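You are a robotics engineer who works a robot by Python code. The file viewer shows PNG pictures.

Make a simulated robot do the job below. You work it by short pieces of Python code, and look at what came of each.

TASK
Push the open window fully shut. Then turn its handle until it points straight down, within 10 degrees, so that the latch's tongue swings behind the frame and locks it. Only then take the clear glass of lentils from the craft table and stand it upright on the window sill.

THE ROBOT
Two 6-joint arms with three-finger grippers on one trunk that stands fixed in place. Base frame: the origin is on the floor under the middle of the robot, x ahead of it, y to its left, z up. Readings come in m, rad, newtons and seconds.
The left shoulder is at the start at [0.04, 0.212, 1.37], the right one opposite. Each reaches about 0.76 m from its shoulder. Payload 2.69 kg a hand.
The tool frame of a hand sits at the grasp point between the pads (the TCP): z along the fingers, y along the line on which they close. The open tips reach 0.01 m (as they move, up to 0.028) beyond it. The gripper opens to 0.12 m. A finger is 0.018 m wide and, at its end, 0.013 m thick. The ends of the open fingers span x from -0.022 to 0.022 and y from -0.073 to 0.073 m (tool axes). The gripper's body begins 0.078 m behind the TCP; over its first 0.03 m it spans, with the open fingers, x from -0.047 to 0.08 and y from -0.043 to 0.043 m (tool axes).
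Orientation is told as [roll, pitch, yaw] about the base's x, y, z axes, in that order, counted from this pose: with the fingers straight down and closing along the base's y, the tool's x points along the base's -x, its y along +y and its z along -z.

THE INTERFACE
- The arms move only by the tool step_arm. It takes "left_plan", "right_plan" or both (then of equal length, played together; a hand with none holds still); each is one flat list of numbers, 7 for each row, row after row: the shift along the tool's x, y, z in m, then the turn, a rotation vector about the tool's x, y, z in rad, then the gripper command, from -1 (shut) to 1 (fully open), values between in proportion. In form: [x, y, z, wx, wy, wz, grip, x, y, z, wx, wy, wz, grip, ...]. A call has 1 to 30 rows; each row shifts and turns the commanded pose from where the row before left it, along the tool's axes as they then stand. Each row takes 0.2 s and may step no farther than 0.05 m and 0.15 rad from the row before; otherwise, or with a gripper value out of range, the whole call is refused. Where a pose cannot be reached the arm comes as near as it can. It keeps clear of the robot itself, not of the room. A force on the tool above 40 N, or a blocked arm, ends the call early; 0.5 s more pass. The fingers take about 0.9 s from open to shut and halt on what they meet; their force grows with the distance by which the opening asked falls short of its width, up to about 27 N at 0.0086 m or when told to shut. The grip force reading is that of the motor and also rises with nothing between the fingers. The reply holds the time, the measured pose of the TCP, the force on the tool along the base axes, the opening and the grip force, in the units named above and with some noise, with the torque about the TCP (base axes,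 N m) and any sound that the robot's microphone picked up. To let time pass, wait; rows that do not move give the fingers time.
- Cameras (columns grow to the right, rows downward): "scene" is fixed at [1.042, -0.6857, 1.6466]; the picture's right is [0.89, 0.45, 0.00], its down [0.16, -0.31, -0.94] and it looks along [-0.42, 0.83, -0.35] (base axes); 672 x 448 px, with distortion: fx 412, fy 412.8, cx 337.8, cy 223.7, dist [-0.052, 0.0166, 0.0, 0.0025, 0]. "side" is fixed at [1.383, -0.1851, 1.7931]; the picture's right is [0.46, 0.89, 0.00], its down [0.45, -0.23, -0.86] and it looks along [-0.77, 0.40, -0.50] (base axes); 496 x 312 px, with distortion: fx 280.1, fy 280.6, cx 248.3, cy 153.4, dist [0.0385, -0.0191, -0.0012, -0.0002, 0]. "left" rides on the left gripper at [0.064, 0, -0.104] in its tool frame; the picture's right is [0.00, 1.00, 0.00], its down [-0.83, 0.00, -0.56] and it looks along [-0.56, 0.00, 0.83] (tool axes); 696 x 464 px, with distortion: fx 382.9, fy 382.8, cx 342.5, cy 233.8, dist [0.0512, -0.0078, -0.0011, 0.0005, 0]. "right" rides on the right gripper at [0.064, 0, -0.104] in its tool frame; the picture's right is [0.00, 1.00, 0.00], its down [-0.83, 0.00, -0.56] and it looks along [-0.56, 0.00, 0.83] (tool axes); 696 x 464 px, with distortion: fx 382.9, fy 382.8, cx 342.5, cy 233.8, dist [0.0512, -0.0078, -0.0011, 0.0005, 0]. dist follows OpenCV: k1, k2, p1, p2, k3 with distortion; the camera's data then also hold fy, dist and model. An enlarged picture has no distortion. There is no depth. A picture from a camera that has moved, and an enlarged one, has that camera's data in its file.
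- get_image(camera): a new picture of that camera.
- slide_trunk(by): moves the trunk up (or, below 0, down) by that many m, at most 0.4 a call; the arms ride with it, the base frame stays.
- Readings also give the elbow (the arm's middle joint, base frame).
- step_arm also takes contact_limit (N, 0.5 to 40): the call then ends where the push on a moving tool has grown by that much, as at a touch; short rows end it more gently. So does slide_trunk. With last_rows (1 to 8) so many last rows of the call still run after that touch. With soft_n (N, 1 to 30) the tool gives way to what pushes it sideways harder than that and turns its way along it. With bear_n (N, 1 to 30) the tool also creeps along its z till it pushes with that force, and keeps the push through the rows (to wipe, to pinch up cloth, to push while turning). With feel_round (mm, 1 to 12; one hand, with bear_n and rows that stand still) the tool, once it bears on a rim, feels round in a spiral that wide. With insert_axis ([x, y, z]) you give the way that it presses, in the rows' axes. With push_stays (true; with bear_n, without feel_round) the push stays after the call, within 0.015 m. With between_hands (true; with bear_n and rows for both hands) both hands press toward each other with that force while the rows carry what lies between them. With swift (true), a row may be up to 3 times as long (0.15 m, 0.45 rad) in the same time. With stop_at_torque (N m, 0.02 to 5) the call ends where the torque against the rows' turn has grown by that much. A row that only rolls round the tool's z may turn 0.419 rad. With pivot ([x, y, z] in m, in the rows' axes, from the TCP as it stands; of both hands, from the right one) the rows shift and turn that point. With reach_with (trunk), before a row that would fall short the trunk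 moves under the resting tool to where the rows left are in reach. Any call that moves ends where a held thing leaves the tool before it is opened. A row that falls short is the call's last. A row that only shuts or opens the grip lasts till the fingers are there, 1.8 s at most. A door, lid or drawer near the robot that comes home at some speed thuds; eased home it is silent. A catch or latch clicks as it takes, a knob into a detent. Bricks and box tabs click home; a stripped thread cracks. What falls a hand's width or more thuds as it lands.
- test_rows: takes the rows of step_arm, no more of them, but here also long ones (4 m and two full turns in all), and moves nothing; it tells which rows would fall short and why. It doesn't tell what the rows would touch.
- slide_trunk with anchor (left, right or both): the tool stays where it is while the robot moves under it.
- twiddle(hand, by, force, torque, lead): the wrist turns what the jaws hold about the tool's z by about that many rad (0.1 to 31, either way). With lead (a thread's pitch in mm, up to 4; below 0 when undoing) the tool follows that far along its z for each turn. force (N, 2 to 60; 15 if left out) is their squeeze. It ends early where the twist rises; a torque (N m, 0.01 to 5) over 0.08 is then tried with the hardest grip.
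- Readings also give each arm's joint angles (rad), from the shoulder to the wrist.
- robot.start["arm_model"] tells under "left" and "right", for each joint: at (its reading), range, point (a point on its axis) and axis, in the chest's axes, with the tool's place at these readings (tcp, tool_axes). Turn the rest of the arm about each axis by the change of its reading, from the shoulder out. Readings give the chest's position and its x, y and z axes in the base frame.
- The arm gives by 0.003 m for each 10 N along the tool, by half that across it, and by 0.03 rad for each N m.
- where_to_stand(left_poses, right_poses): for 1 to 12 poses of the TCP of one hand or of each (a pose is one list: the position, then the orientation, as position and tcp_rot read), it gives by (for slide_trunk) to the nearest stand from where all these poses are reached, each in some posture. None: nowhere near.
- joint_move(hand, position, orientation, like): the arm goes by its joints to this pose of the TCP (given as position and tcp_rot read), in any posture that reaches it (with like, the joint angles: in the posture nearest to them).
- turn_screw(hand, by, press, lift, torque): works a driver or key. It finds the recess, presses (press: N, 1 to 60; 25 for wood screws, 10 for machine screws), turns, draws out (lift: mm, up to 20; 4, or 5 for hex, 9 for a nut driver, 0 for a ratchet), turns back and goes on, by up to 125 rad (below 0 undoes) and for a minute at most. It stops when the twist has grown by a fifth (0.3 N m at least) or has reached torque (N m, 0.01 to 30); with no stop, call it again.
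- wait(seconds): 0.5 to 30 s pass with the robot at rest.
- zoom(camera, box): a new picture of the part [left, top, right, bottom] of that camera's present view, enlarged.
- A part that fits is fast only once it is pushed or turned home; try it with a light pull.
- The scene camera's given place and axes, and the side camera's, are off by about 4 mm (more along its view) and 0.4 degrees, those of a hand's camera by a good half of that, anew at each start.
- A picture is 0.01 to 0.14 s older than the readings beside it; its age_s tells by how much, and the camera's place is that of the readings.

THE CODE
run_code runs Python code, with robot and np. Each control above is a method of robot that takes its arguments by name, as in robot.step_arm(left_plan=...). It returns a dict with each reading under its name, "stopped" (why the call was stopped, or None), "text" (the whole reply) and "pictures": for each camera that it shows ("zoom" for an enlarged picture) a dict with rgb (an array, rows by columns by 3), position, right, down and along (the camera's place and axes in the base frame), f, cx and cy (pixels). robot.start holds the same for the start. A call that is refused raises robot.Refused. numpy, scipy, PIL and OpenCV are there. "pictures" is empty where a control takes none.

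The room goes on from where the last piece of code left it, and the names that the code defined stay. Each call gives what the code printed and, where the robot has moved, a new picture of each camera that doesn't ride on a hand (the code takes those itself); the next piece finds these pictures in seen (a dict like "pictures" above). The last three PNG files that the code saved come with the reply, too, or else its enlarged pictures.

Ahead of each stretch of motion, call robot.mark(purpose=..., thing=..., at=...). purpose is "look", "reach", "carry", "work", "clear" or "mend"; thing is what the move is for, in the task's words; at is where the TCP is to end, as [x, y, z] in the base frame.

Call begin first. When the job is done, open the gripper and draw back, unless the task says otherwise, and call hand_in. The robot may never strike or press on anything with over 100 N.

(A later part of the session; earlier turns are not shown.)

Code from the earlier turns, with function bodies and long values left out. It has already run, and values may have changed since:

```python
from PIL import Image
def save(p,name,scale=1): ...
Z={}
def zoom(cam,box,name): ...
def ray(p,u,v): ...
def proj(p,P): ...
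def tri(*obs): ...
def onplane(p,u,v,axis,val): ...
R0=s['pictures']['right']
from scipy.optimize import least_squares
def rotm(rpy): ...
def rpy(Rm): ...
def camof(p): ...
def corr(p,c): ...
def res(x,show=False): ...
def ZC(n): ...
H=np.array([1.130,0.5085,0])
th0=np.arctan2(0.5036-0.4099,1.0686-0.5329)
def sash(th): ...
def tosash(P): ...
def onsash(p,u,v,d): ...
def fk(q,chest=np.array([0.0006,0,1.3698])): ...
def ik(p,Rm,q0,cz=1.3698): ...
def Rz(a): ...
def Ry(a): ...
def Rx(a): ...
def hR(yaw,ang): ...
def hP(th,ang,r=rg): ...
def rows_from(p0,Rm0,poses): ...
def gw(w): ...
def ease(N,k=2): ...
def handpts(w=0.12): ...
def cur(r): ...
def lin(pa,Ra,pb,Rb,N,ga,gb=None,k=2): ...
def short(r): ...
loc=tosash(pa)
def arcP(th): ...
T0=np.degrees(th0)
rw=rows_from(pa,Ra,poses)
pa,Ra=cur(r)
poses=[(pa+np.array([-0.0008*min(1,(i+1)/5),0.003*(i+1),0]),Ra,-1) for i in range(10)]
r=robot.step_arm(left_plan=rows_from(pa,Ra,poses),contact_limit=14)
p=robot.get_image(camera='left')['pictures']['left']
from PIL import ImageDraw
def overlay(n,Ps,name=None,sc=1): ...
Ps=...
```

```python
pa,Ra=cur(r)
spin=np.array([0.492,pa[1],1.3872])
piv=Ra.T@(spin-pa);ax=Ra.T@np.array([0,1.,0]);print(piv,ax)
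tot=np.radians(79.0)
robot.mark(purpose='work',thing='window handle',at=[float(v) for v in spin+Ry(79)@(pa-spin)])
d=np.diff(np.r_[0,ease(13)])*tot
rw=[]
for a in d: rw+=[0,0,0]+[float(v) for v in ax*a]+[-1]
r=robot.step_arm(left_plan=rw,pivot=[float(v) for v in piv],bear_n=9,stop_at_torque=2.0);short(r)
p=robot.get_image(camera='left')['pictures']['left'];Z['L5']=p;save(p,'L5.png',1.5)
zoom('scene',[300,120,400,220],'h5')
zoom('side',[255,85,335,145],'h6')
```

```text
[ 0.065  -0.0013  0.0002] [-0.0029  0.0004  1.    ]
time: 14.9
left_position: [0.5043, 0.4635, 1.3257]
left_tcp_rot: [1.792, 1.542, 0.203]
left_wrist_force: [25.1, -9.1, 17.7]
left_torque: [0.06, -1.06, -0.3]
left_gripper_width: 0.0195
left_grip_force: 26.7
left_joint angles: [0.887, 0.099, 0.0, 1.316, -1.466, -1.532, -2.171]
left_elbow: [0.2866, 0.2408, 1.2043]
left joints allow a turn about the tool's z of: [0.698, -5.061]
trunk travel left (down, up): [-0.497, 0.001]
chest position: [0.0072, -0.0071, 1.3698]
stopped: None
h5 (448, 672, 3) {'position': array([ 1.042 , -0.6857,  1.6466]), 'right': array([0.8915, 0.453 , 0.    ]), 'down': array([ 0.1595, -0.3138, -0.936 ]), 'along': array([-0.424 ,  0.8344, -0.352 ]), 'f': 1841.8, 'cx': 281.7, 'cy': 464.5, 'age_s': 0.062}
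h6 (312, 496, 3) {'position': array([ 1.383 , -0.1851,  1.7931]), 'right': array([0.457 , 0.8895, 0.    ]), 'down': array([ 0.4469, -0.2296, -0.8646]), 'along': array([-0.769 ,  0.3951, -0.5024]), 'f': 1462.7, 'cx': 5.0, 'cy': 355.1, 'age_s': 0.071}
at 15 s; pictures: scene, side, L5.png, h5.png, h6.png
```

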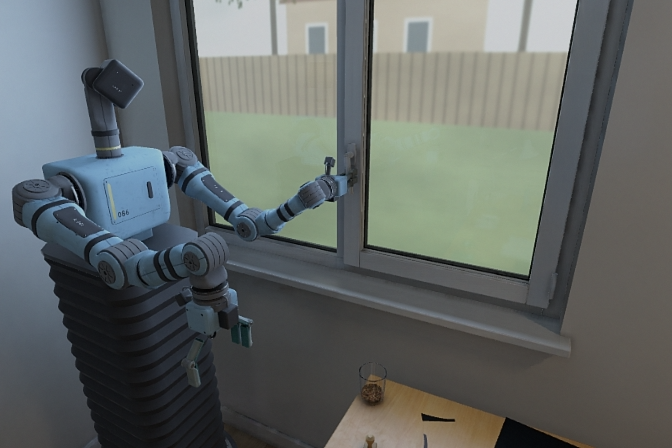

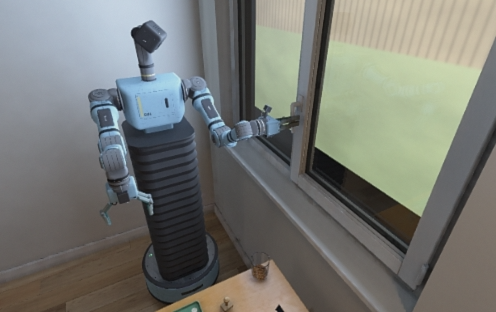

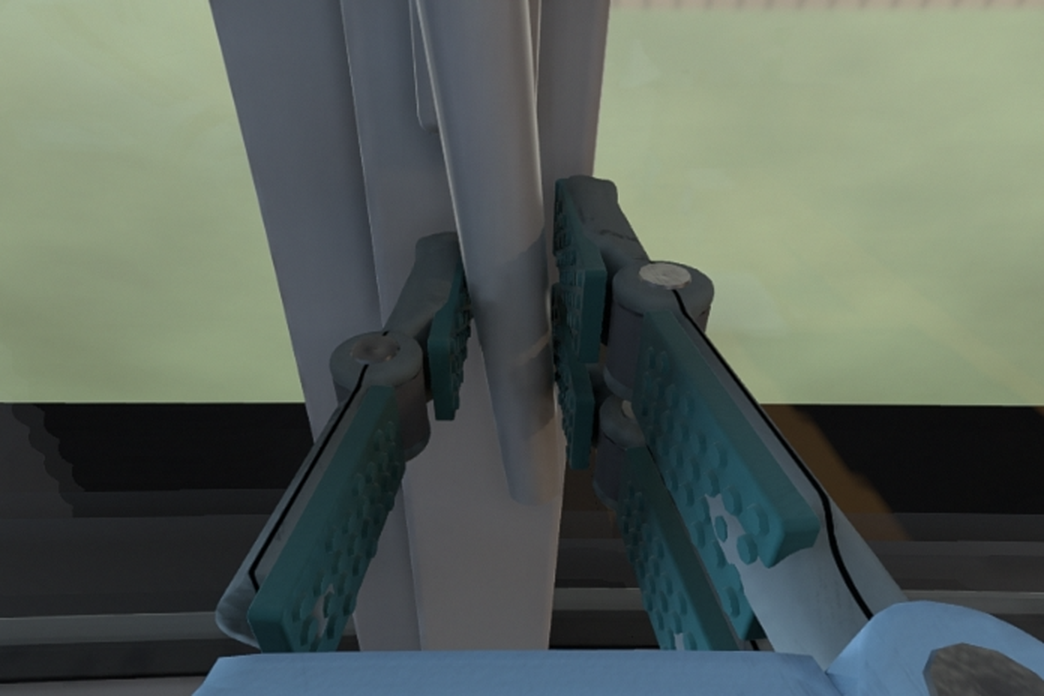

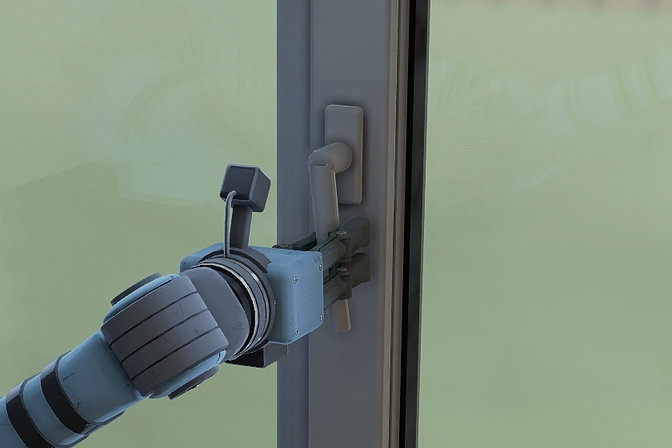

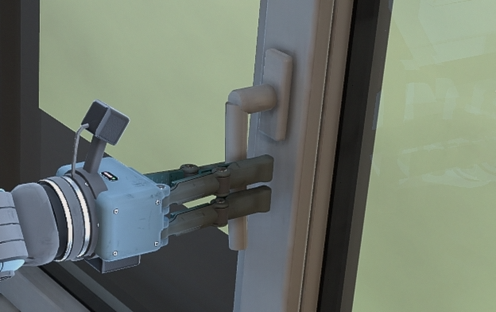

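```python
zoom('scene',[325,140,385,200],'h7')
zoom('side',[280,90,320,138],'h8')
def lev(ang): 
    a=np.radians(ang);u=np.array([np.cos(a),0,-np.sin(a)])
    return [H+np.array([-0.638,y,1.3865])+u*rr for rr,y in[(0,-0.04),(0.1206,-0.038)]]
for n,sc in [('h7',2),('h8',2.5)]: overlay(n,lev(90)+lev(85)+lev(80)+lev(75)+Ps,sc=sc)
```

```text
h7 (448, 672, 3) {'position': array([ 1.042 , -0.6857,  1.6466]), 'right': array([0.8915, 0.453 , 0.    ]), 'down': array([ 0.1595, -0.3138, -0.936 ]), 'along': array([-0.424 ,  0.8344, -0.352 ]), 'f': 3074.0, 'cx': 207.7, 'cy': 624.5, 'age_s': 0.062}
h8 (312, 496, 3) {'position': array([ 1.383 , -0.1851,  1.7931]), 'right': array([0.457 , 0.8895, 0.    ]), 'down': array([ 0.4469, -0.2296, -0.8646]), 'along': array([-0.769 ,  0.3951, -0.5024]), 'f': 1827.2, 'cx': -88.3, 'cy': 411.2, 'age_s': 0.071}
at 15 s; pictures: h7.png, h8.png
```

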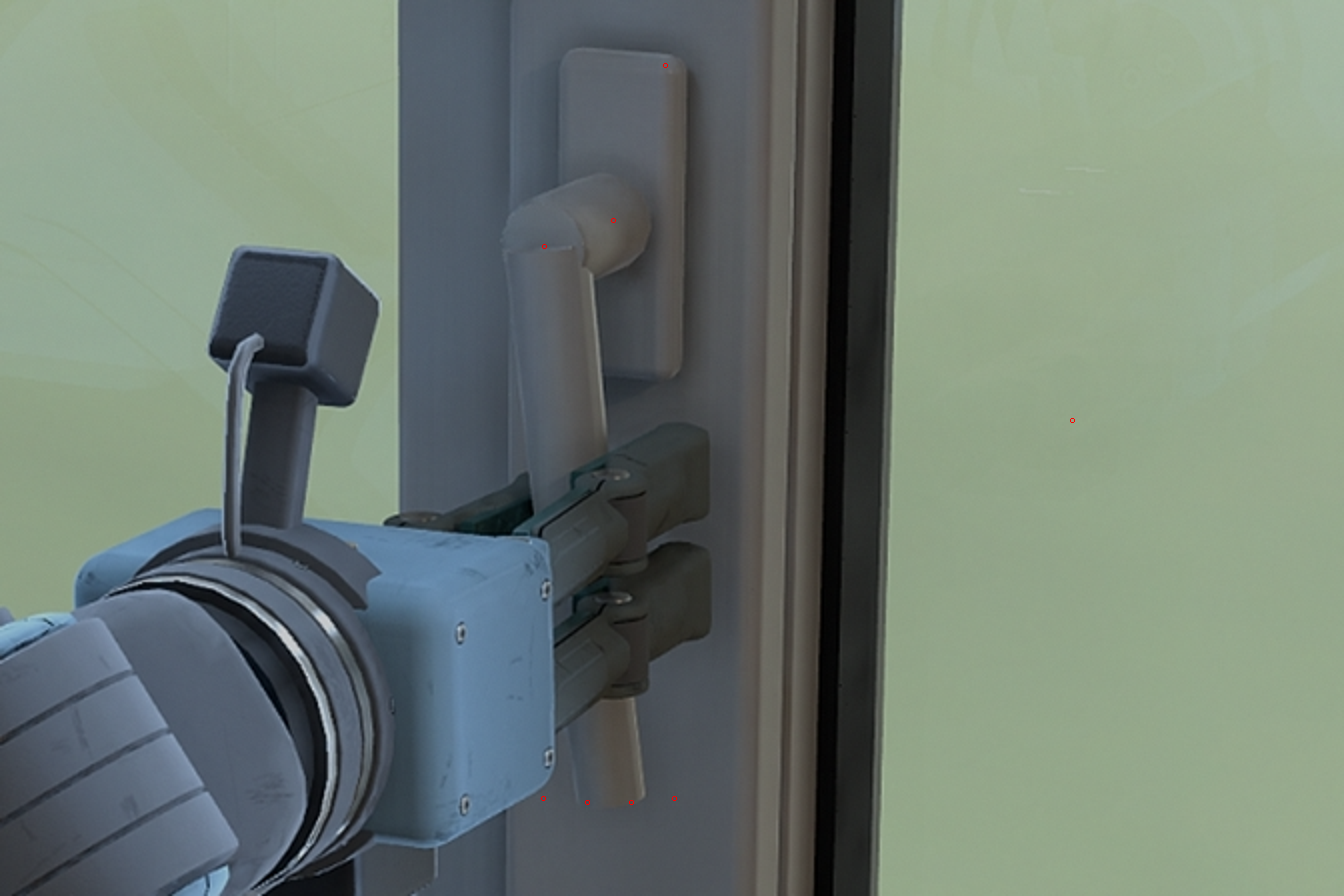

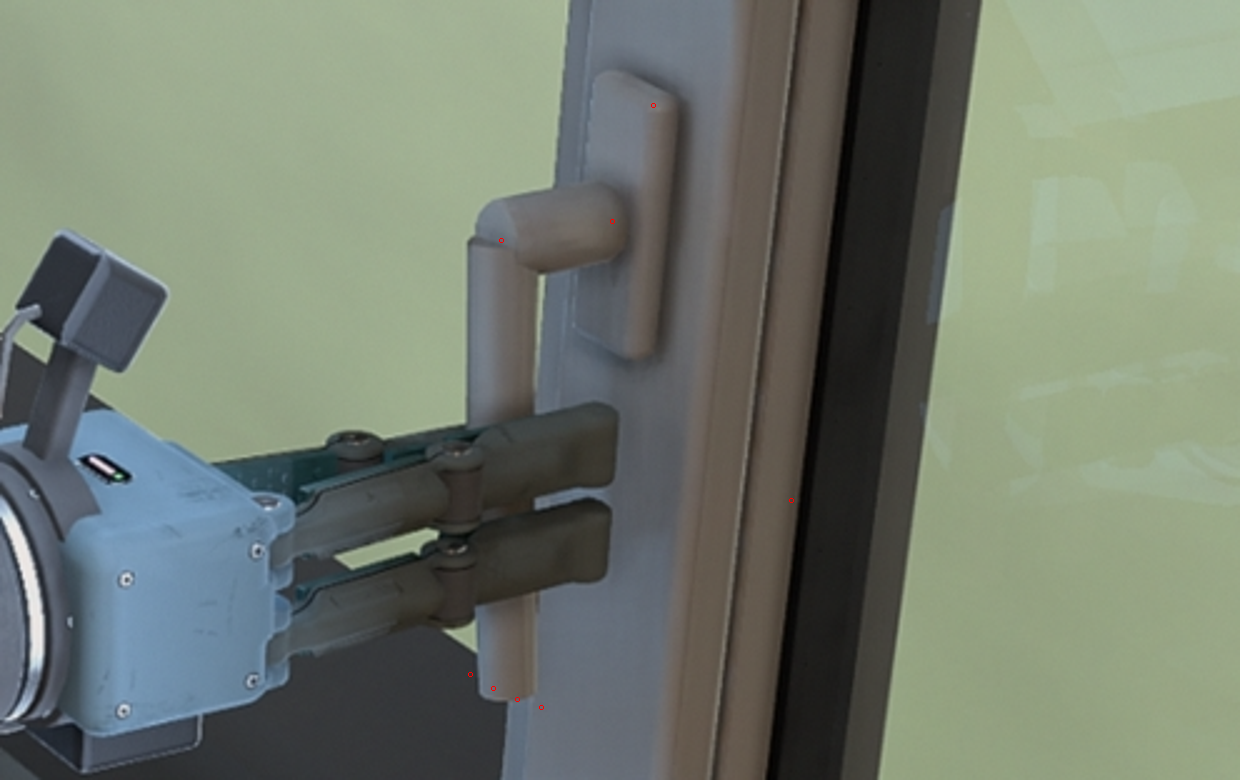

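```python
g=robot.get_image(camera='left');print(g['text'])
t1,e=tri((ZC('h7'),610/2,801/2),(ZC('h8'),507/2.5,692/2.5));print(t1,e)
t0,e=tri((ZC('h7'),543/2,246/2),(ZC('h8'),499/2.5,238/2.5));print(t0,e)
print(np.degrees(np.arctan2(t1[0]-t0[0],t0[2]-t1[2])))
Rm=rotm(r['left_tcp_rot']);print(Rm)
```

```text
taken
[0.5077 0.4712 1.2671] [0.0, 0.0]
[0.4918 0.4682 1.3868] [0.0003, 0.0003]
7.547198201248785
[[-0.0282  0.9994  0.0181]
 [-0.0058 -0.0183  0.9998]
 [ 0.9996  0.0281  0.0063]]
at 15 s; pictures: none, as the robot has not moved
```

```python
robot.mark(purpose='work',thing='window handle',at=[0.498,0.4635,1.325])
rw=[]
for i in range(4): rw+=[0.0006,0,0,0,0,float(np.radians(1.25)),-1]
r=robot.step_arm(left_plan=rw,pivot=[0.064,0,0],contact_limit=6);short(r)
p=robot.get_image(camera='left')['pictures']['left'];Z['L6']=p;save(p,'L6.png',1.5)
zoom('scene',[325,140,385,200],'h7')
zoom('side',[280,90,320,138],'h8')
for n,sc in [('h7',2),('h8',2.5)]: overlay(n,lev(90)+lev(85)+lev(80)+lev(75)+Ps,sc=sc)
```

```text
time: 16.4
left_position: [0.498, 0.4646, 1.325]
left_tcp_rot: [-0.964, 1.565, -2.562]
left_wrist_force: [10.6, -6.5, 0.4]
left_torque: [-0.19, -0.88, -0.18]
left_gripper_width: 0.0184
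left_grip_force: 23.9
left_joint angles: [0.874, 0.091, 0.0, 1.349, -1.459, -1.531, -2.227]
left_elbow: [0.28, 0.2418, 1.2058]
left joints allow a turn about the tool's z of: [0.698, -5.236]
trunk travel left (down, up): [-0.497, 0.001]
chest position: [0.005, -0.0028, 1.3691]
stopped in row 4 (left hand): the force on the tool changed by as much as was asked; the commanded pose now lies on the row's line, as far along as the tool got
stopped: stopped in row 4 (left hand): the force on the tool changed by as much as was asked; the commanded pose now lies on the row's line, as far along as the tool got
h7 (448, 672, 3) {'position': array([ 1.042 , -0.6857,  1.6466]), 'right': array([0.8915, 0.453 , 0.    ]), 'down': array([ 0.1595, -0.3138, -0.936 ]), 'along': array([-0.424 ,  0.8344, -0.352 ]), 'f': 3074.0, 'cx': 207.7, 'cy': 624.5, 'age_s': 0.093}
h8 (312, 496, 3) {'position': array([ 1.383 , -0.1851,  1.7931]), 'right': array([0.457 , 0.8895, 0.    ]), 'down': array([ 0.4469, -0.2296, -0.8646]), 'along': array([-0.769 ,  0.3951, -0.5024]), 'f': 1827.2, 'cx': -88.3, 'cy': 411.2, 'age_s': 0.102}
at 16 s; pictures: scene, side, L6.png, h7.png, h8.png
```

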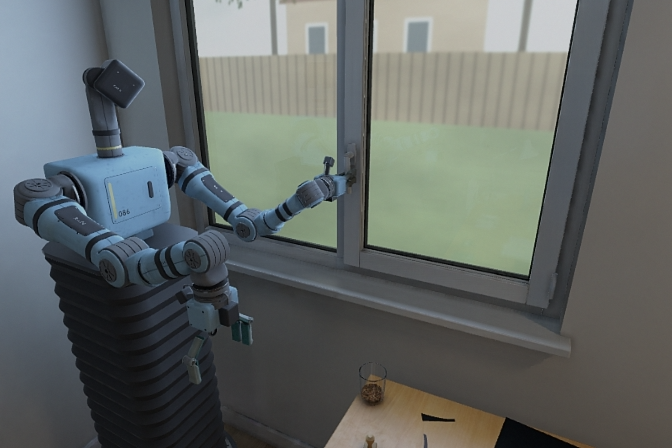

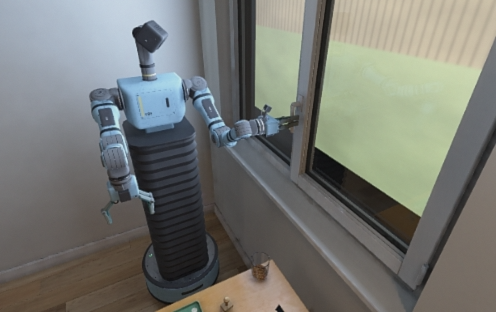

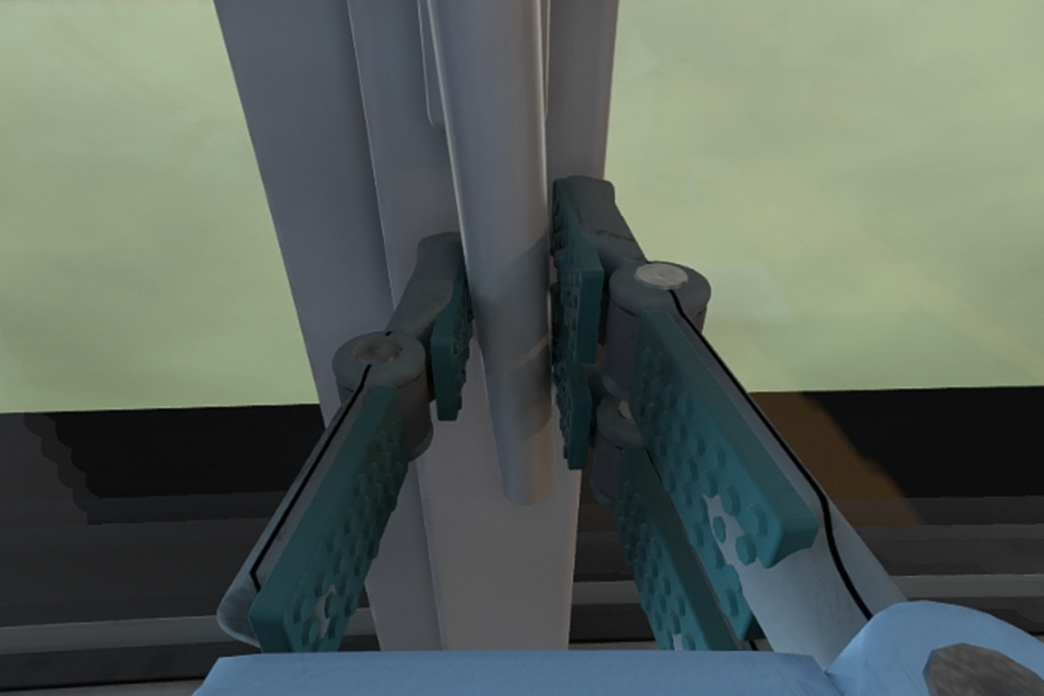

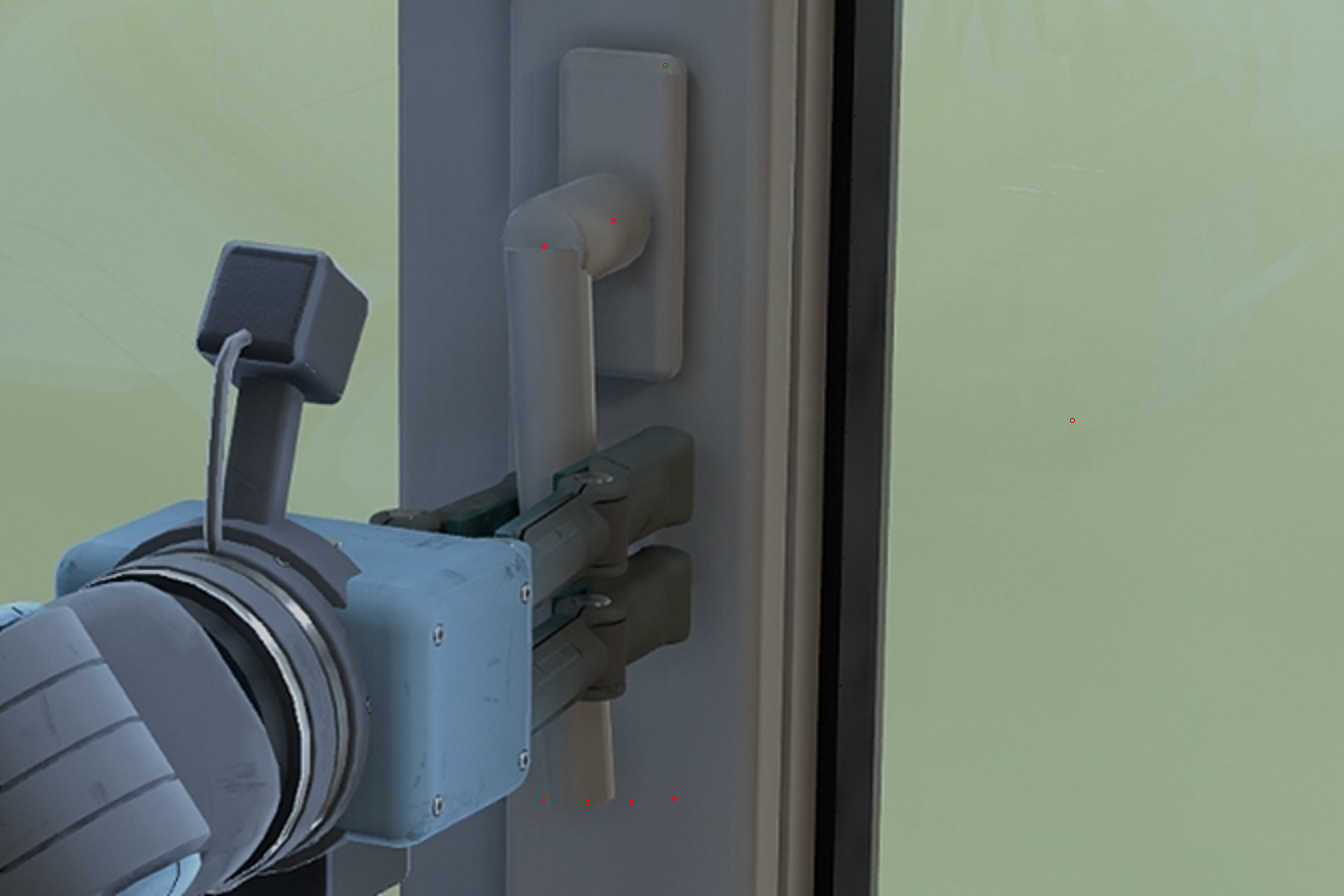

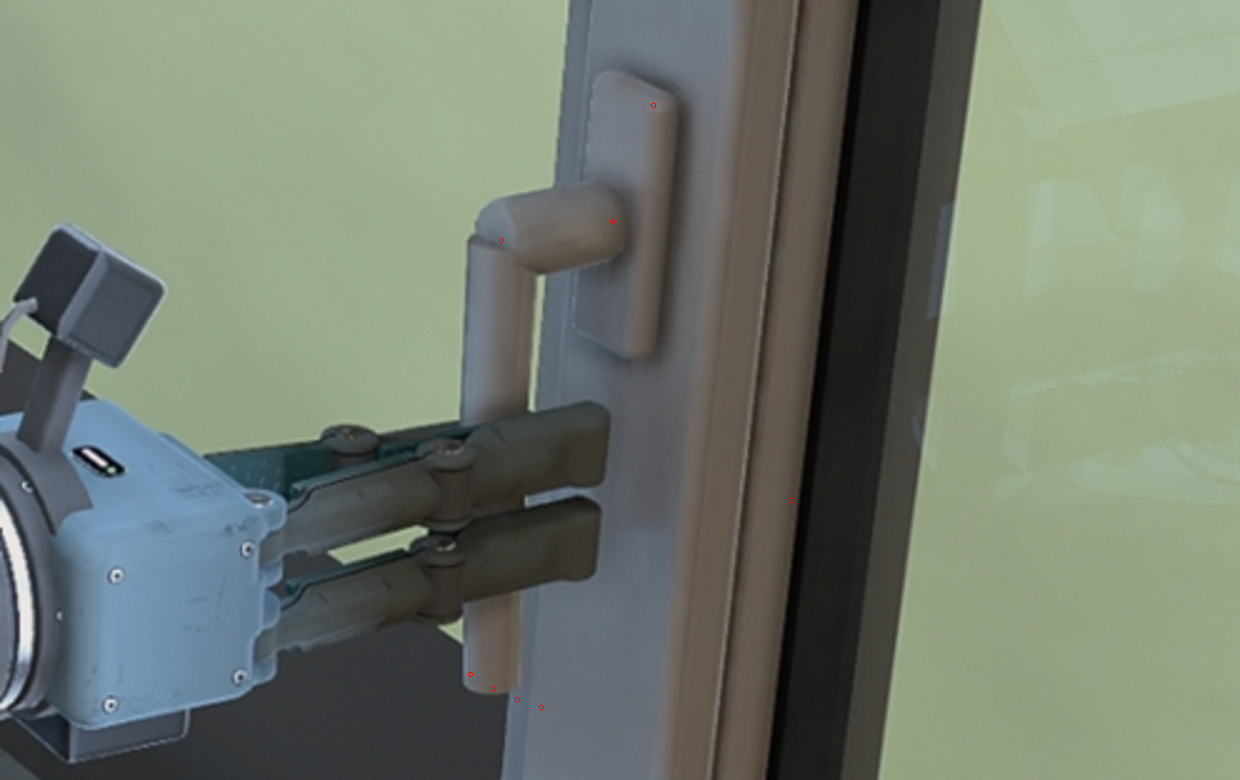

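```python
# fit the glass rim and foot from the start pictures
rimobs={'g1':[(228,135),(446,140),(325,61),(345,211),(260,78),(420,94),(262,187),(420,190)],'g2':[(157,113),(301,120),(224,57),(232,176)],'l3':[(185,286),(434,286),(311,165),(309,404)]}
for n,l in rimobs.items():
    Pp=np.array([onplane(ZC(n),u,v,2,0.8297) for u,v in l])
    f=least_squares(lambda c:np.linalg.norm(Pp[:,:2]-c[:2],axis=1)-c[2],[0.7,0.21,0.04]);print(n,f.x)
G=np.array([0.7047,0.2125,0])
for n,uv in [('g1',(325,405)),('g2',(228,278)),('l3',(315,97))]:
    P=onplane(ZC(n),*uv,2,0.74);print('foot',n,P,np.linalg.norm((P-G)[:2]))
print('table edge',onplane(R0,342,131,2,0.739),onplane(R0,20,131,2,0.739),'stamp',onplane(ZC('L0'),241,166,2,0.745))
def gR(yaw,tilt): return Rz(yaw-90)@Rx(-tilt)@hR(0,90)
for tilt in(25,35):
  for cz in(1.00,1.04,1.08):
    for yaw in(20,30):
        Rm=gR(yaw,tilt);Pq=np.array([0.7047,0.2125,0.79])
        q,e,P=ik(Pq,Rm,[1,0,0,0.8,-0.8,-0.8,-2.5],cz);q1,e1,P1=ik(Pq-0.09*Rm[:,2],Rm,q,cz)
        print(tilt,cz,yaw,'grasp',q.round(2),round(e,3),'pre',q1.round(2),round(e1,3),P1[3].round(2))
    q2,e2,P2=ik(np.array([0.60,0.457,1.0]),gR(75,tilt),q,cz);print('   place',q2.round(2),round(e2,3),P2[3].round(2),P2[5].round(2))
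```

```text
g1 [0.7043 0.2134 0.039 ]
g2 [0.7038 0.2129 0.0389]
l3 [0.7058 0.2124 0.0392]
foot g1 [0.717  0.1795 0.74  ] 0.03518336971333379
foot g2 [0.735  0.1972 0.74  ] 0.0339883746662088
foot l3 [0.6708 0.2143 0.74  ] 0.03393511624404085
table edge [ 0.6589 -0.2119  0.739 ] [ 0.6645 -0.6303  0.739 ] stamp [0.778 0.028 0.745]
25 1.0 20 grasp [ 0.88 -0.15  0.    0.99 -0.63 -0.85 -2.58] 0.0 pre [ 0.66 -0.3   0.    1.56 -0.65 -1.14 -2.84] 0.0 [0.23 0.13 0.8 ]
25 1.0 30 grasp [ 0.99 -0.21  0.    0.76 -0.92 -0.91 -2.25] 0.0 pre [ 0.75 -0.39  0.    1.36 -0.94 -1.15 -2.57] 0.0 [0.25 0.1  0.82]
   place [ 1.44  0.11  0.    0.7  -1.   -1.53 -2.23] 0.0 [0.33 0.24 0.99] [0.55 0.26 1.09]
25 1.04 20 grasp [ 0.86 -0.15  0.    0.87 -0.71 -0.74 -2.46] 0.0 pre [ 0.6  -0.29  0.    1.5  -0.67 -1.03 -2.77] 0.0 [0.22 0.13 0.82]
25 1.04 30 grasp [ 0.99 -0.2   0.    0.59 -1.03 -0.81 -2.07] 0.0 pre [ 0.69 -0.37  0.    1.29 -0.98 -1.06 -2.47] 0.0 [0.23 0.11 0.85]
   place [ 1.32  0.11  0.    0.78 -0.99 -1.52 -2.2 ] 0.0 [0.33 0.24 1.  ] [0.55 0.26 1.09]
25 1.08 20 grasp [ 0.87 -0.14  0.    0.68 -0.86 -0.61 -2.27] 0.0 pre [ 0.54 -0.27  0.    1.42 -0.7  -0.92 -2.68] 0.0 [0.21 0.13 0.85]
25 1.08 30 grasp [ 1.09 -0.18  0.    0.21 -1.28 -0.68 -1.69] 0.003 pre [ 1.2  -0.33  0.    0.03 -1.39 -0.9  -1.54] 0.054 [0.31 0.12 1.  ]
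   place [ 1.58  0.1   0.    0.03 -1.1  -1.3  -1.77] 0.018 [0.33 0.24 1.11] [0.57 0.26 1.09]
35 1.0 20 grasp [ 1.01 -0.13  0.    0.88 -0.49 -1.02 -2.65] 0.0 pre [ 0.83 -0.25  0.    1.46 -0.54 -1.38 -2.85] 0.0 [0.27 0.14 0.83]
35 1.0 30 grasp [ 1.11 -0.18  0.    0.64 -0.72 -1.02 -2.35] 0.0 pre [ 0.91 -0.33  0.    1.27 -0.77 -1.37 -2.62] 0.0 [0.28 0.12 0.85]
   place [ 1.64  0.13  0.    0.38 -0.87 -1.53 -2.16] 0.0 [0.33 0.25 1.05] [0.55 0.28 1.13]
35 1.04 20 grasp [ 0.97 -0.13  0.    0.78 -0.54 -0.9  -2.58] 0.0 pre [ 0.76 -0.25  0.    1.43 -0.55 -1.28 -2.81] 0.0 [0.26 0.14 0.85]
35 1.04 30 grasp [ 1.12 -0.17  0.    0.47 -0.79 -0.9  -2.21] 0.0 pre [ 0.84 -0.32  0.    1.23 -0.79 -1.28 -2.56] 0.0 [0.27 0.12 0.87]
   place [ 1.47  0.14  0.    0.6  -0.84 -1.57 -2.19] 0.0 [0.33 0.25 1.04] [0.55 0.28 1.13]
35 1.08 20 grasp [ 0.98 -0.12  0.    0.6  -0.61 -0.75 -2.45] 0.0 pre [ 0.69 -0.24  0.    1.37 -0.56 -1.17 -2.76] 0.0 [0.24 0.14 0.88]
35 1.08 30 grasp [ 1.16 -0.17  0.    0.21 -0.93 -0.74 -1.99] 0.006 pre [ 0.78 -0.31  0.    1.17 -0.81 -1.18 -2.49] 0.0 [0.26 0.12 0.9 ]
   place [ 1.65  0.13  0.    0.03 -0.91 -1.34 -1.9 ] 0.011 [0.33 0.25 1.13] [0.57 0.28 1.13]
at 16 s; pictures: none, as the robot has not moved
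```

```python
pa,Ra=cur(r)
pb=pa+np.array([0.002,-0.065,-0.008])
robot.mark(purpose='clear',thing='window handle',at=[float(v) for v in pb])
poses=[(pa,Ra,gw(0.05))]+lin(pa,Ra,pb,Ra,4,gw(0.05),gw(0.08),k=1)
r=robot.step_arm(left_plan=rows_from(pa,Ra,poses));short(r)
p=robot.get_image(camera='left')['pictures']['left'];Z['L7']=p;save(p,'L7.png',1.5)
zoom('scene',[325,140,385,200],'h7')
zoom('side',[280,90,320,138],'h8')
for n,sc in [('h7',2),('h8',2.5)]: overlay(n,lev(90)+lev(85)+lev(80)+lev(75)+Ps,sc=sc)
```

```text
time: 18.8
left_position: [0.4943, 0.4032, 1.3176]
left_tcp_rot: [-1.471, 1.545, -3.061]
left_wrist_force: [-0.3, -0.4, 0.7]
left_torque: [0.03, -0.02, -0.02]
left_gripper_width: 0.0794
left_grip_force: 0.0
left_joint angles: [0.866, -0.077, 0.0, 1.328, -1.632, -1.576, -2.22]
left_elbow: [0.2799, 0.1899, 1.2048]
left joints allow a turn about the tool's z of: [0.698, -5.236]
trunk travel left (down, up): [-0.497, 0.001]
chest position: [0.001, 0.0011, 1.37]
stopped: None
h7 (448, 672, 3) {'position': array([ 1.042 , -0.6857,  1.6466]), 'right': array([0.8915, 0.453 , 0.    ]), 'down': array([ 0.1595, -0.3138, -0.936 ]), 'along': array([-0.424 ,  0.8344, -0.352 ]), 'f': 3074.0, 'cx': 207.7, 'cy': 624.5, 'age_s': 0.082}
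h8 (312, 496, 3) {'position': array([ 1.383 , -0.1851,  1.7931]), 'right': array([0.457 , 0.8895, 0.    ]), 'down': array([ 0.4469, -0.2296, -0.8646]), 'along': array([-0.769 ,  0.3951, -0.5024]), 'f': 1827.2, 'cx': -88.3, 'cy': 411.2, 'age_s': 0.09}
at 19 s; pictures: scene, side, L7.png, h7.png, h8.png
```

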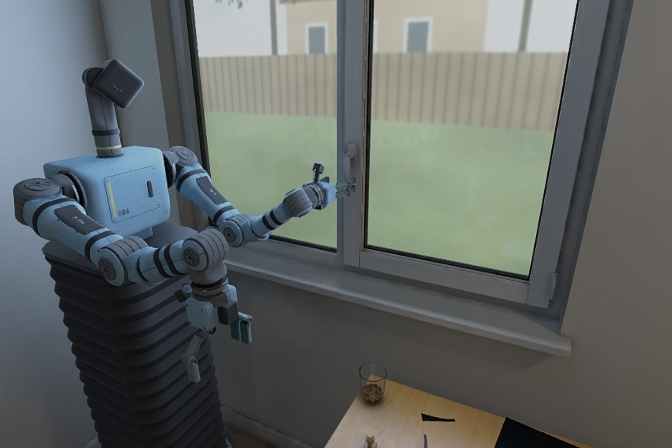

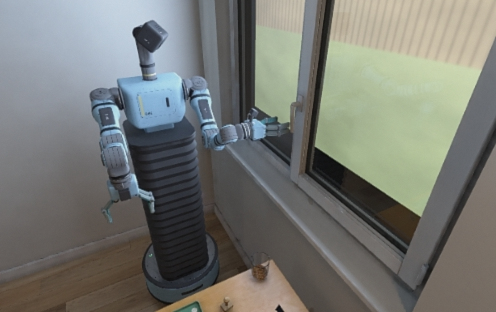

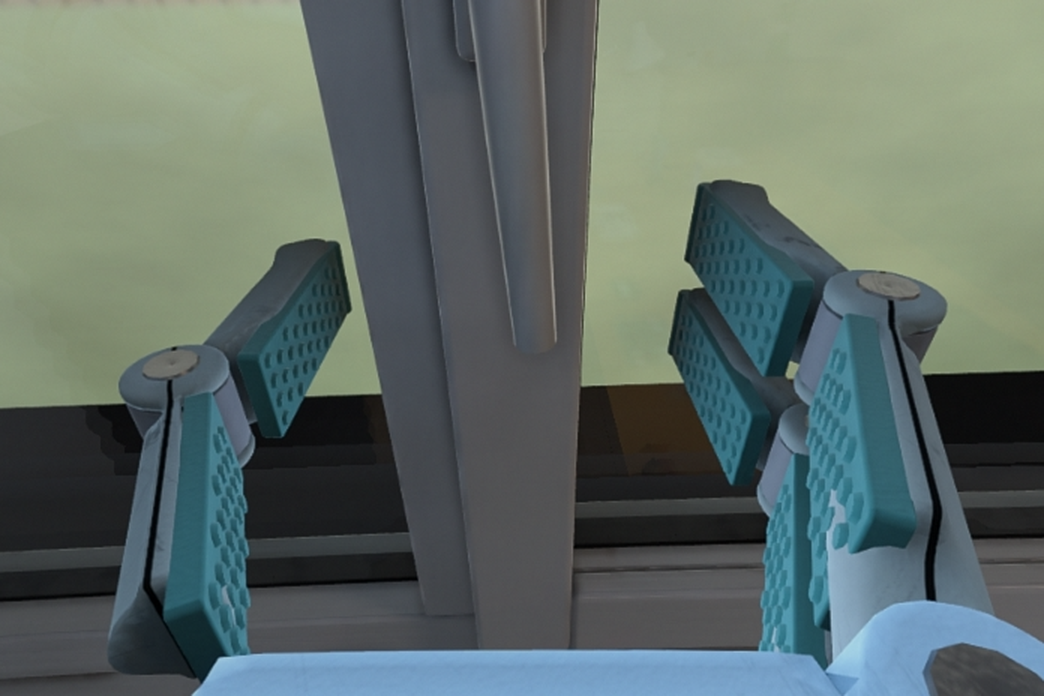

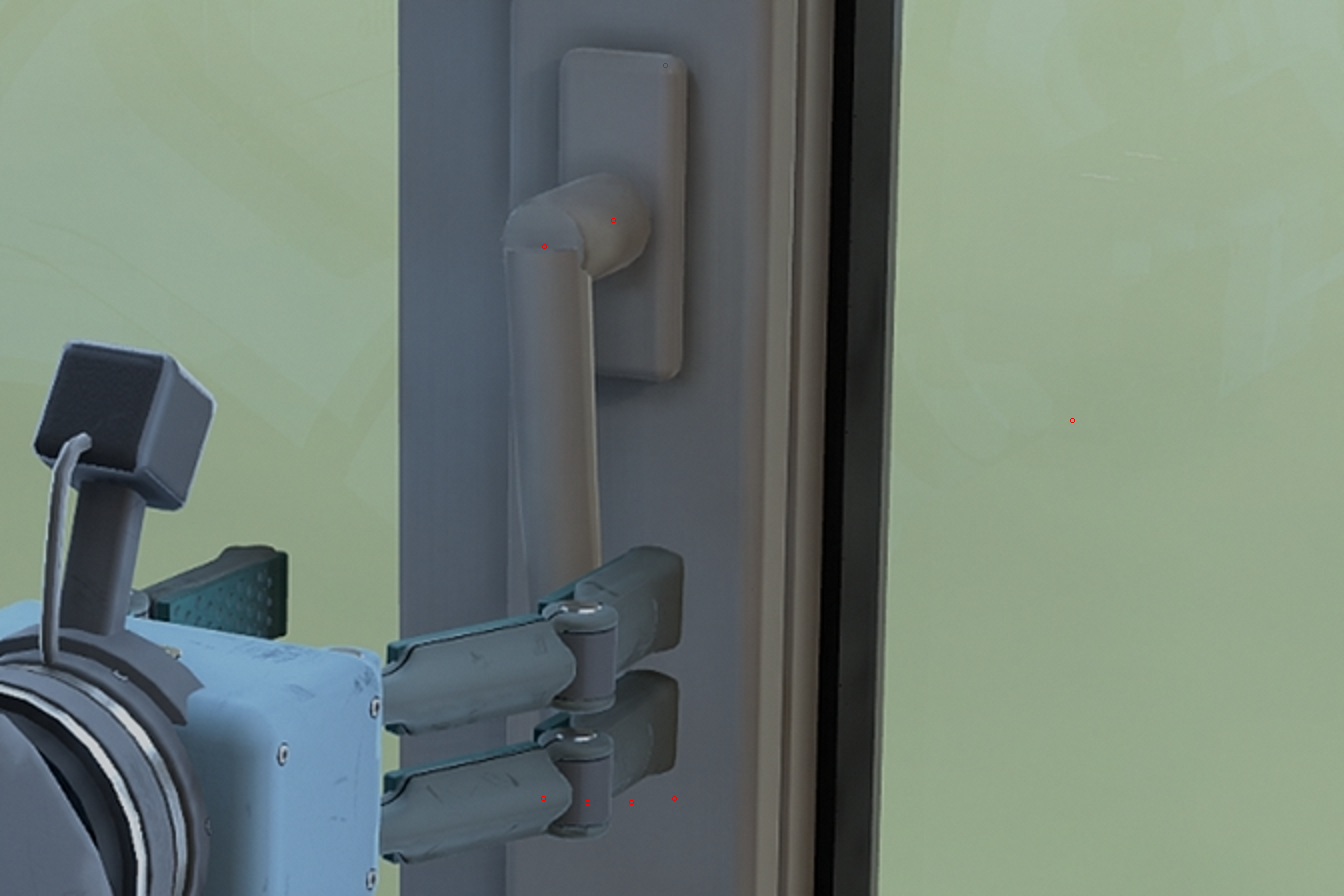

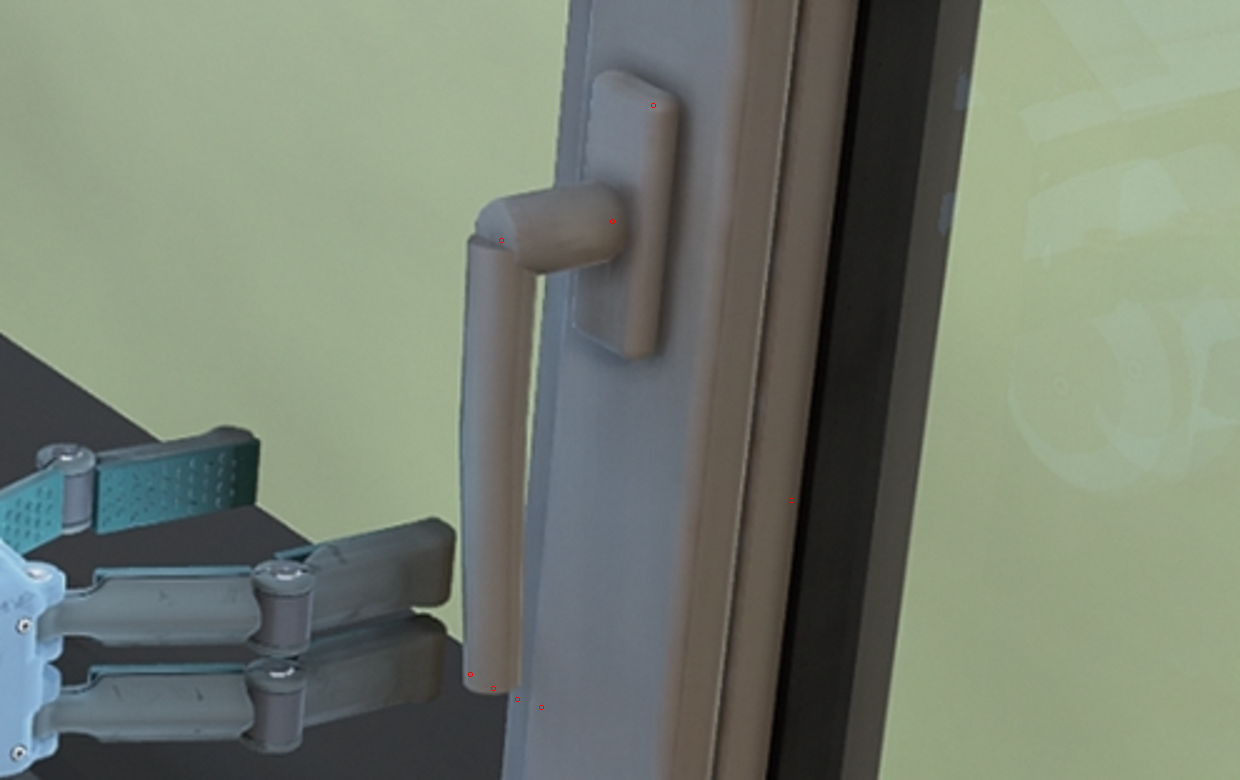

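```python
pa,Ra=cur(r)
TILT=25;YAW=25;DZ=-0.33
RG=gR(YAW,TILT);PG=np.array([0.7047,0.2127,0.787]);PGpre=PG-0.10*RG[:,2]+[0,0,0.01]
poses=lin(pa,Ra,PGpre-[0,0,DZ],RG,11,gw(0.08),1.0)
q=r['left_joint angles']
lev90=np.linspace(*lev(86),10)-[0,0.006,0]
for p,Rm,g in poses:
    q,e,P=ik(p,Rm,q);W=handpts((g+1)*0.06)@Rm.T+p
    print(p,q.round(2),round(e,4),'maxy',W[:,1].max().round(3),np.linalg.norm(W[:,None]-lev90[None],axis=2).min().round(3),P[3].round(2))
rw=rows_from(pa,Ra,poses)
print(np.linalg.norm(np.array(rw).reshape(-1,7)[:,3:6],axis=1).max())
PS=np.array([0.60,0.457,0.951+0.048]);RS=gR(75,TILT)
more=[(PG-[0,0,DZ],RG,1),(PG+[-0.02,0.03,0.2-DZ],gR(35,TILT),0),(PS+[0,0,0.04-DZ],RS,0),(PS-[0,0,DZ],RS,0)]
print(robot.test_rows(left_plan=rows_from(pa,Ra,poses+more))['text'])
```

```text
[0.4991 0.3947 1.3121] [ 0.85 -0.1   0.    1.36 -1.62 -1.55 -2.24] 0.0 maxy 0.418 0.058 [0.28 0.18 1.2 ]
[0.5086 0.3778 1.3011] [ 0.81 -0.14  0.    1.4  -1.59 -1.51 -2.27] 0.0 maxy 0.405 0.066 [0.27 0.17 1.19]
[0.5228 0.3524 1.2846] [ 0.77 -0.21  0.    1.45 -1.54 -1.45 -2.31] 0.0 maxy 0.387 0.081 [0.26 0.15 1.18]
[0.5371 0.3269 1.2682] [ 0.73 -0.26  0.    1.49 -1.48 -1.39 -2.35] 0.0 maxy 0.368 0.097 [0.25 0.14 1.18]
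[0.5513 0.3015 1.2517] [ 0.69 -0.3   0.    1.52 -1.4  -1.32 -2.4 ] 0.0 maxy 0.349 0.116 [0.24 0.12 1.17]
[0.5656 0.2761 1.2352] [ 0.66 -0.34  0.    1.53 -1.32 -1.26 -2.45] 0.0 maxy 0.329 0.138 [0.23 0.11 1.17]
[0.5798 0.2507 1.2187] [ 0.64 -0.36  0.    1.54 -1.22 -1.21 -2.5 ] 0.0 maxy 0.31 0.163 [0.23 0.11 1.17]
[0.5941 0.2252 1.2022] [ 0.63 -0.37  0.    1.53 -1.1  -1.16 -2.56] 0.0 maxy 0.29 0.192 [0.22 0.11 1.17]
[0.6083 0.1998 1.1857] [ 0.62 -0.37  0.    1.51 -0.97 -1.11 -2.62] 0.0 maxy 0.269 0.219 [0.22 0.11 1.16]
[0.6178 0.1829 1.1748] [ 0.62 -0.37  0.    1.49 -0.88 -1.09 -2.65] 0.0 maxy 0.255 0.234 [0.22 0.11 1.16]
[0.6226 0.1744 1.1693] [ 0.62 -0.36  0.    1.47 -0.83 -1.07 -2.67] 0.0 maxy 0.248 0.241 [0.22 0.11 1.16]
0.13147224962878806
left hand would fall short: row 5, 6, 7, 8, 9, 10, 11, 12 (row 5: the arm would meet the robot's body; short by 0.007 m and 0.035 rad; another posture of the arm reaches the last pose; with reach_with the robot looks for a place from which the rows are in reach)
at 19 s; pictures: scene, side
```

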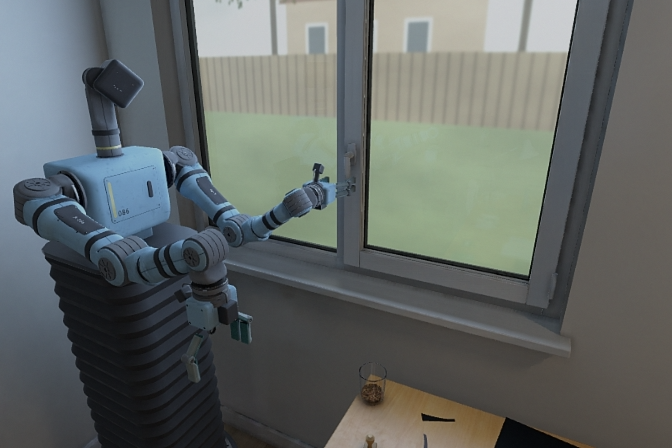

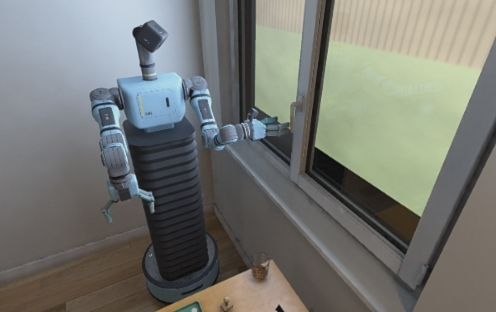

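```python
for TILT,YAW,DZ in [(28,20,-0.35),(30,20,-0.37)]:
    RG=gR(YAW,TILT);fw=np.array([np.cos(np.radians(YAW)),np.sin(np.radians(YAW)),0])
    PGpre=PG-0.06*fw+[0,0,0.08]
    poses=lin(pa,Ra,PGpre-[0,0,DZ],RG,11,gw(0.08),1.0)
    q=r['left_joint angles'];RS=gR(75,TILT)
    more=lin(PGpre-[0,0,DZ],RG,PG-[0,0,DZ],RG,4,1,k=0)+[(PG+[-0.04,0.03,0.2-DZ],gR(35,TILT),0),(PS+[0,0,0.04-DZ],RS,0),(PS-[0,0,DZ],RS,0)]
    for p,Rm,g in poses+more:
        q,e,P=ik(p,Rm,q)
        print(p,q.round(2),round(e,4),P[3].round(2))
    rw=rows_from(pa,Ra,poses)
    print(np.linalg.norm(np.array(rw).reshape(-1,7)[:,3:6],axis=1).max())
    print(robot.test_rows(left_plan=rows_from(pa,Ra,poses+more))['text'])
```

```text
[0.5    0.3954 1.3139] [ 0.85 -0.1   0.    1.36 -1.61 -1.55 -2.24] 0.0 [0.28 0.18 1.2 ]
[0.5114 0.3798 1.3064] [ 0.83 -0.14  0.    1.4  -1.57 -1.51 -2.29] 0.0 [0.27 0.17 1.19]
[0.5285 0.3563 1.2952] [ 0.8  -0.19  0.    1.45 -1.5  -1.45 -2.35] 0.0 [0.27 0.16 1.19]
[0.5456 0.3329 1.2841] [ 0.78 -0.23  0.    1.49 -1.41 -1.39 -2.42] 0.0 [0.26 0.14 1.19]
[0.5628 0.3094 1.2729] [ 0.76 -0.27  0.    1.52 -1.31 -1.35 -2.5 ] 0.0 [0.26 0.13 1.18]
[0.5799 0.286  1.2617] [ 0.75 -0.29  0.    1.54 -1.19 -1.31 -2.57] 0.0 [0.25 0.13 1.18]
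[0.597  0.2625 1.2505] [ 0.75 -0.29  0.    1.55 -1.05 -1.28 -2.64] 0.0 [0.25 0.13 1.18]
[0.6141 0.2391 1.2394] [ 0.76 -0.29  0.    1.54 -0.91 -1.26 -2.71] 0.0 [0.25 0.13 1.18]
[0.6312 0.2156 1.2282] [ 0.77 -0.27  0.    1.5  -0.75 -1.25 -2.77] 0.0 [0.26 0.13 1.19]
[0.6426 0.2    1.2207] [ 0.79 -0.26  0.    1.47 -0.64 -1.23 -2.81] 0.0 [0.26 0.14 1.19]
[0.6483 0.1922 1.217 ] [ 0.8  -0.25  0.    1.45 -0.59 -1.22 -2.82] 0.0 [0.26 0.14 1.19]
[0.6624 0.1973 1.197 ] [ 0.8  -0.22  0.    1.34 -0.58 -1.14 -2.77] 0.0 [0.27 0.15 1.19]
[0.6765 0.2024 1.177 ] [ 0.82 -0.19  0.    1.22 -0.58 -1.05 -2.71] 0.0 [0.27 0.16 1.19]
[0.6906 0.2076 1.157 ] [ 0.85 -0.17  0.    1.08 -0.59 -0.95 -2.64] 0.0 [0.28 0.16 1.2 ]
[0.7047 0.2127 1.137 ] [ 0.9  -0.14  0.    0.91 -0.62 -0.84 -2.56] 0.0 [0.28 0.17 1.21]
[0.6647 0.2427 1.337 ] [ 1.2  -0.2   0.    1.15 -0.73 -1.43 -2.65] 0.0 [0.32 0.15 1.29]
[0.6   0.457 1.389] [ 1.55  0.11  0.    0.56 -0.96 -1.54 -2.22] 0.0 [0.33 0.24 1.39]
[0.6   0.457 1.349] [ 1.42  0.12  0.    0.7  -0.95 -1.54 -2.22] 0.0 [0.33 0.25 1.35]
0.14223072695123926
every row is in reach
[0.5    0.3954 1.3146] [ 0.85 -0.1   0.    1.36 -1.61 -1.55 -2.25] 0.0 [0.28 0.18 1.2 ]
[0.5114 0.3798 1.3086] [ 0.83 -0.14  0.    1.4  -1.57 -1.51 -2.3 ] 0.0 [0.27 0.17 1.2 ]
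[0.5285 0.3563 1.2997] [ 0.81 -0.19  0.    1.45 -1.49 -1.46 -2.37] 0.0 [0.27 0.16 1.19]
[0.5456 0.3329 1.2907] [ 0.8  -0.23  0.    1.5  -1.4  -1.41 -2.45] 0.0 [0.26 0.14 1.19]
[0.5628 0.3094 1.2818] [ 0.79 -0.27  0.    1.53 -1.29 -1.38 -2.53] 0.0 [0.26 0.13 1.19]
[0.5799 0.286  1.2728] [ 0.79 -0.29  0.    1.54 -1.17 -1.35 -2.61] 0.0 [0.26 0.13 1.19]
[0.597  0.2625 1.2639] [ 0.79 -0.29  0.    1.55 -1.03 -1.34 -2.68] 0.0 [0.26 0.13 1.19]
[0.6141 0.2391 1.2549] [ 0.81 -0.29  0.    1.53 -0.89 -1.33 -2.74] 0.0 [0.26 0.13 1.2 ]
[0.6312 0.2156 1.246 ] [ 0.83 -0.27  0.    1.5  -0.73 -1.33 -2.8 ] 0.0 [0.27 0.13 1.2 ]
[0.6426 0.2    1.24  ] [ 0.85 -0.25  0.    1.47 -0.62 -1.32 -2.83] 0.0 [0.27 0.14 1.2 ]
[0.6483 0.1922 1.237 ] [ 0.86 -0.24  0.    1.44 -0.56 -1.31 -2.85] 0.0 [0.27 0.14 1.21]
[0.6624 0.1973 1.217 ] [ 0.87 -0.22  0.    1.35 -0.55 -1.23 -2.8 ] 0.0 [0.28 0.15 1.21]
[0.6765 0.2024 1.197 ] [ 0.88 -0.19  0.    1.23 -0.54 -1.14 -2.75] 0.0 [0.28 0.16 1.21]
[0.6906 0.2076 1.177 ] [ 0.9  -0.16  0.    1.1  -0.54 -1.04 -2.69] 0.0 [0.28 0.16 1.21]
[0.7047 0.2127 1.157 ] [ 0.94 -0.14  0.    0.94 -0.56 -0.93 -2.62] 0.0 [0.29 0.17 1.22]
[0.6647 0.2427 1.357 ] [ 1.28 -0.19  0.    1.09 -0.7  -1.48 -2.66] 0.0 [0.32 0.16 1.31]
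[0.6   0.457 1.409] [ 1.76  0.11  0.    0.21 -0.96 -1.47 -2.11] 0.0002 [0.32 0.25 1.45]
[0.6   0.457 1.369] [ 1.77  0.11  0.    0.03 -0.99 -1.38 -1.97] 0.0061 [0.32 0.25 1.45]
0.14351417204177755
every row is in reach
at 19 s; pictures: scene, side
```

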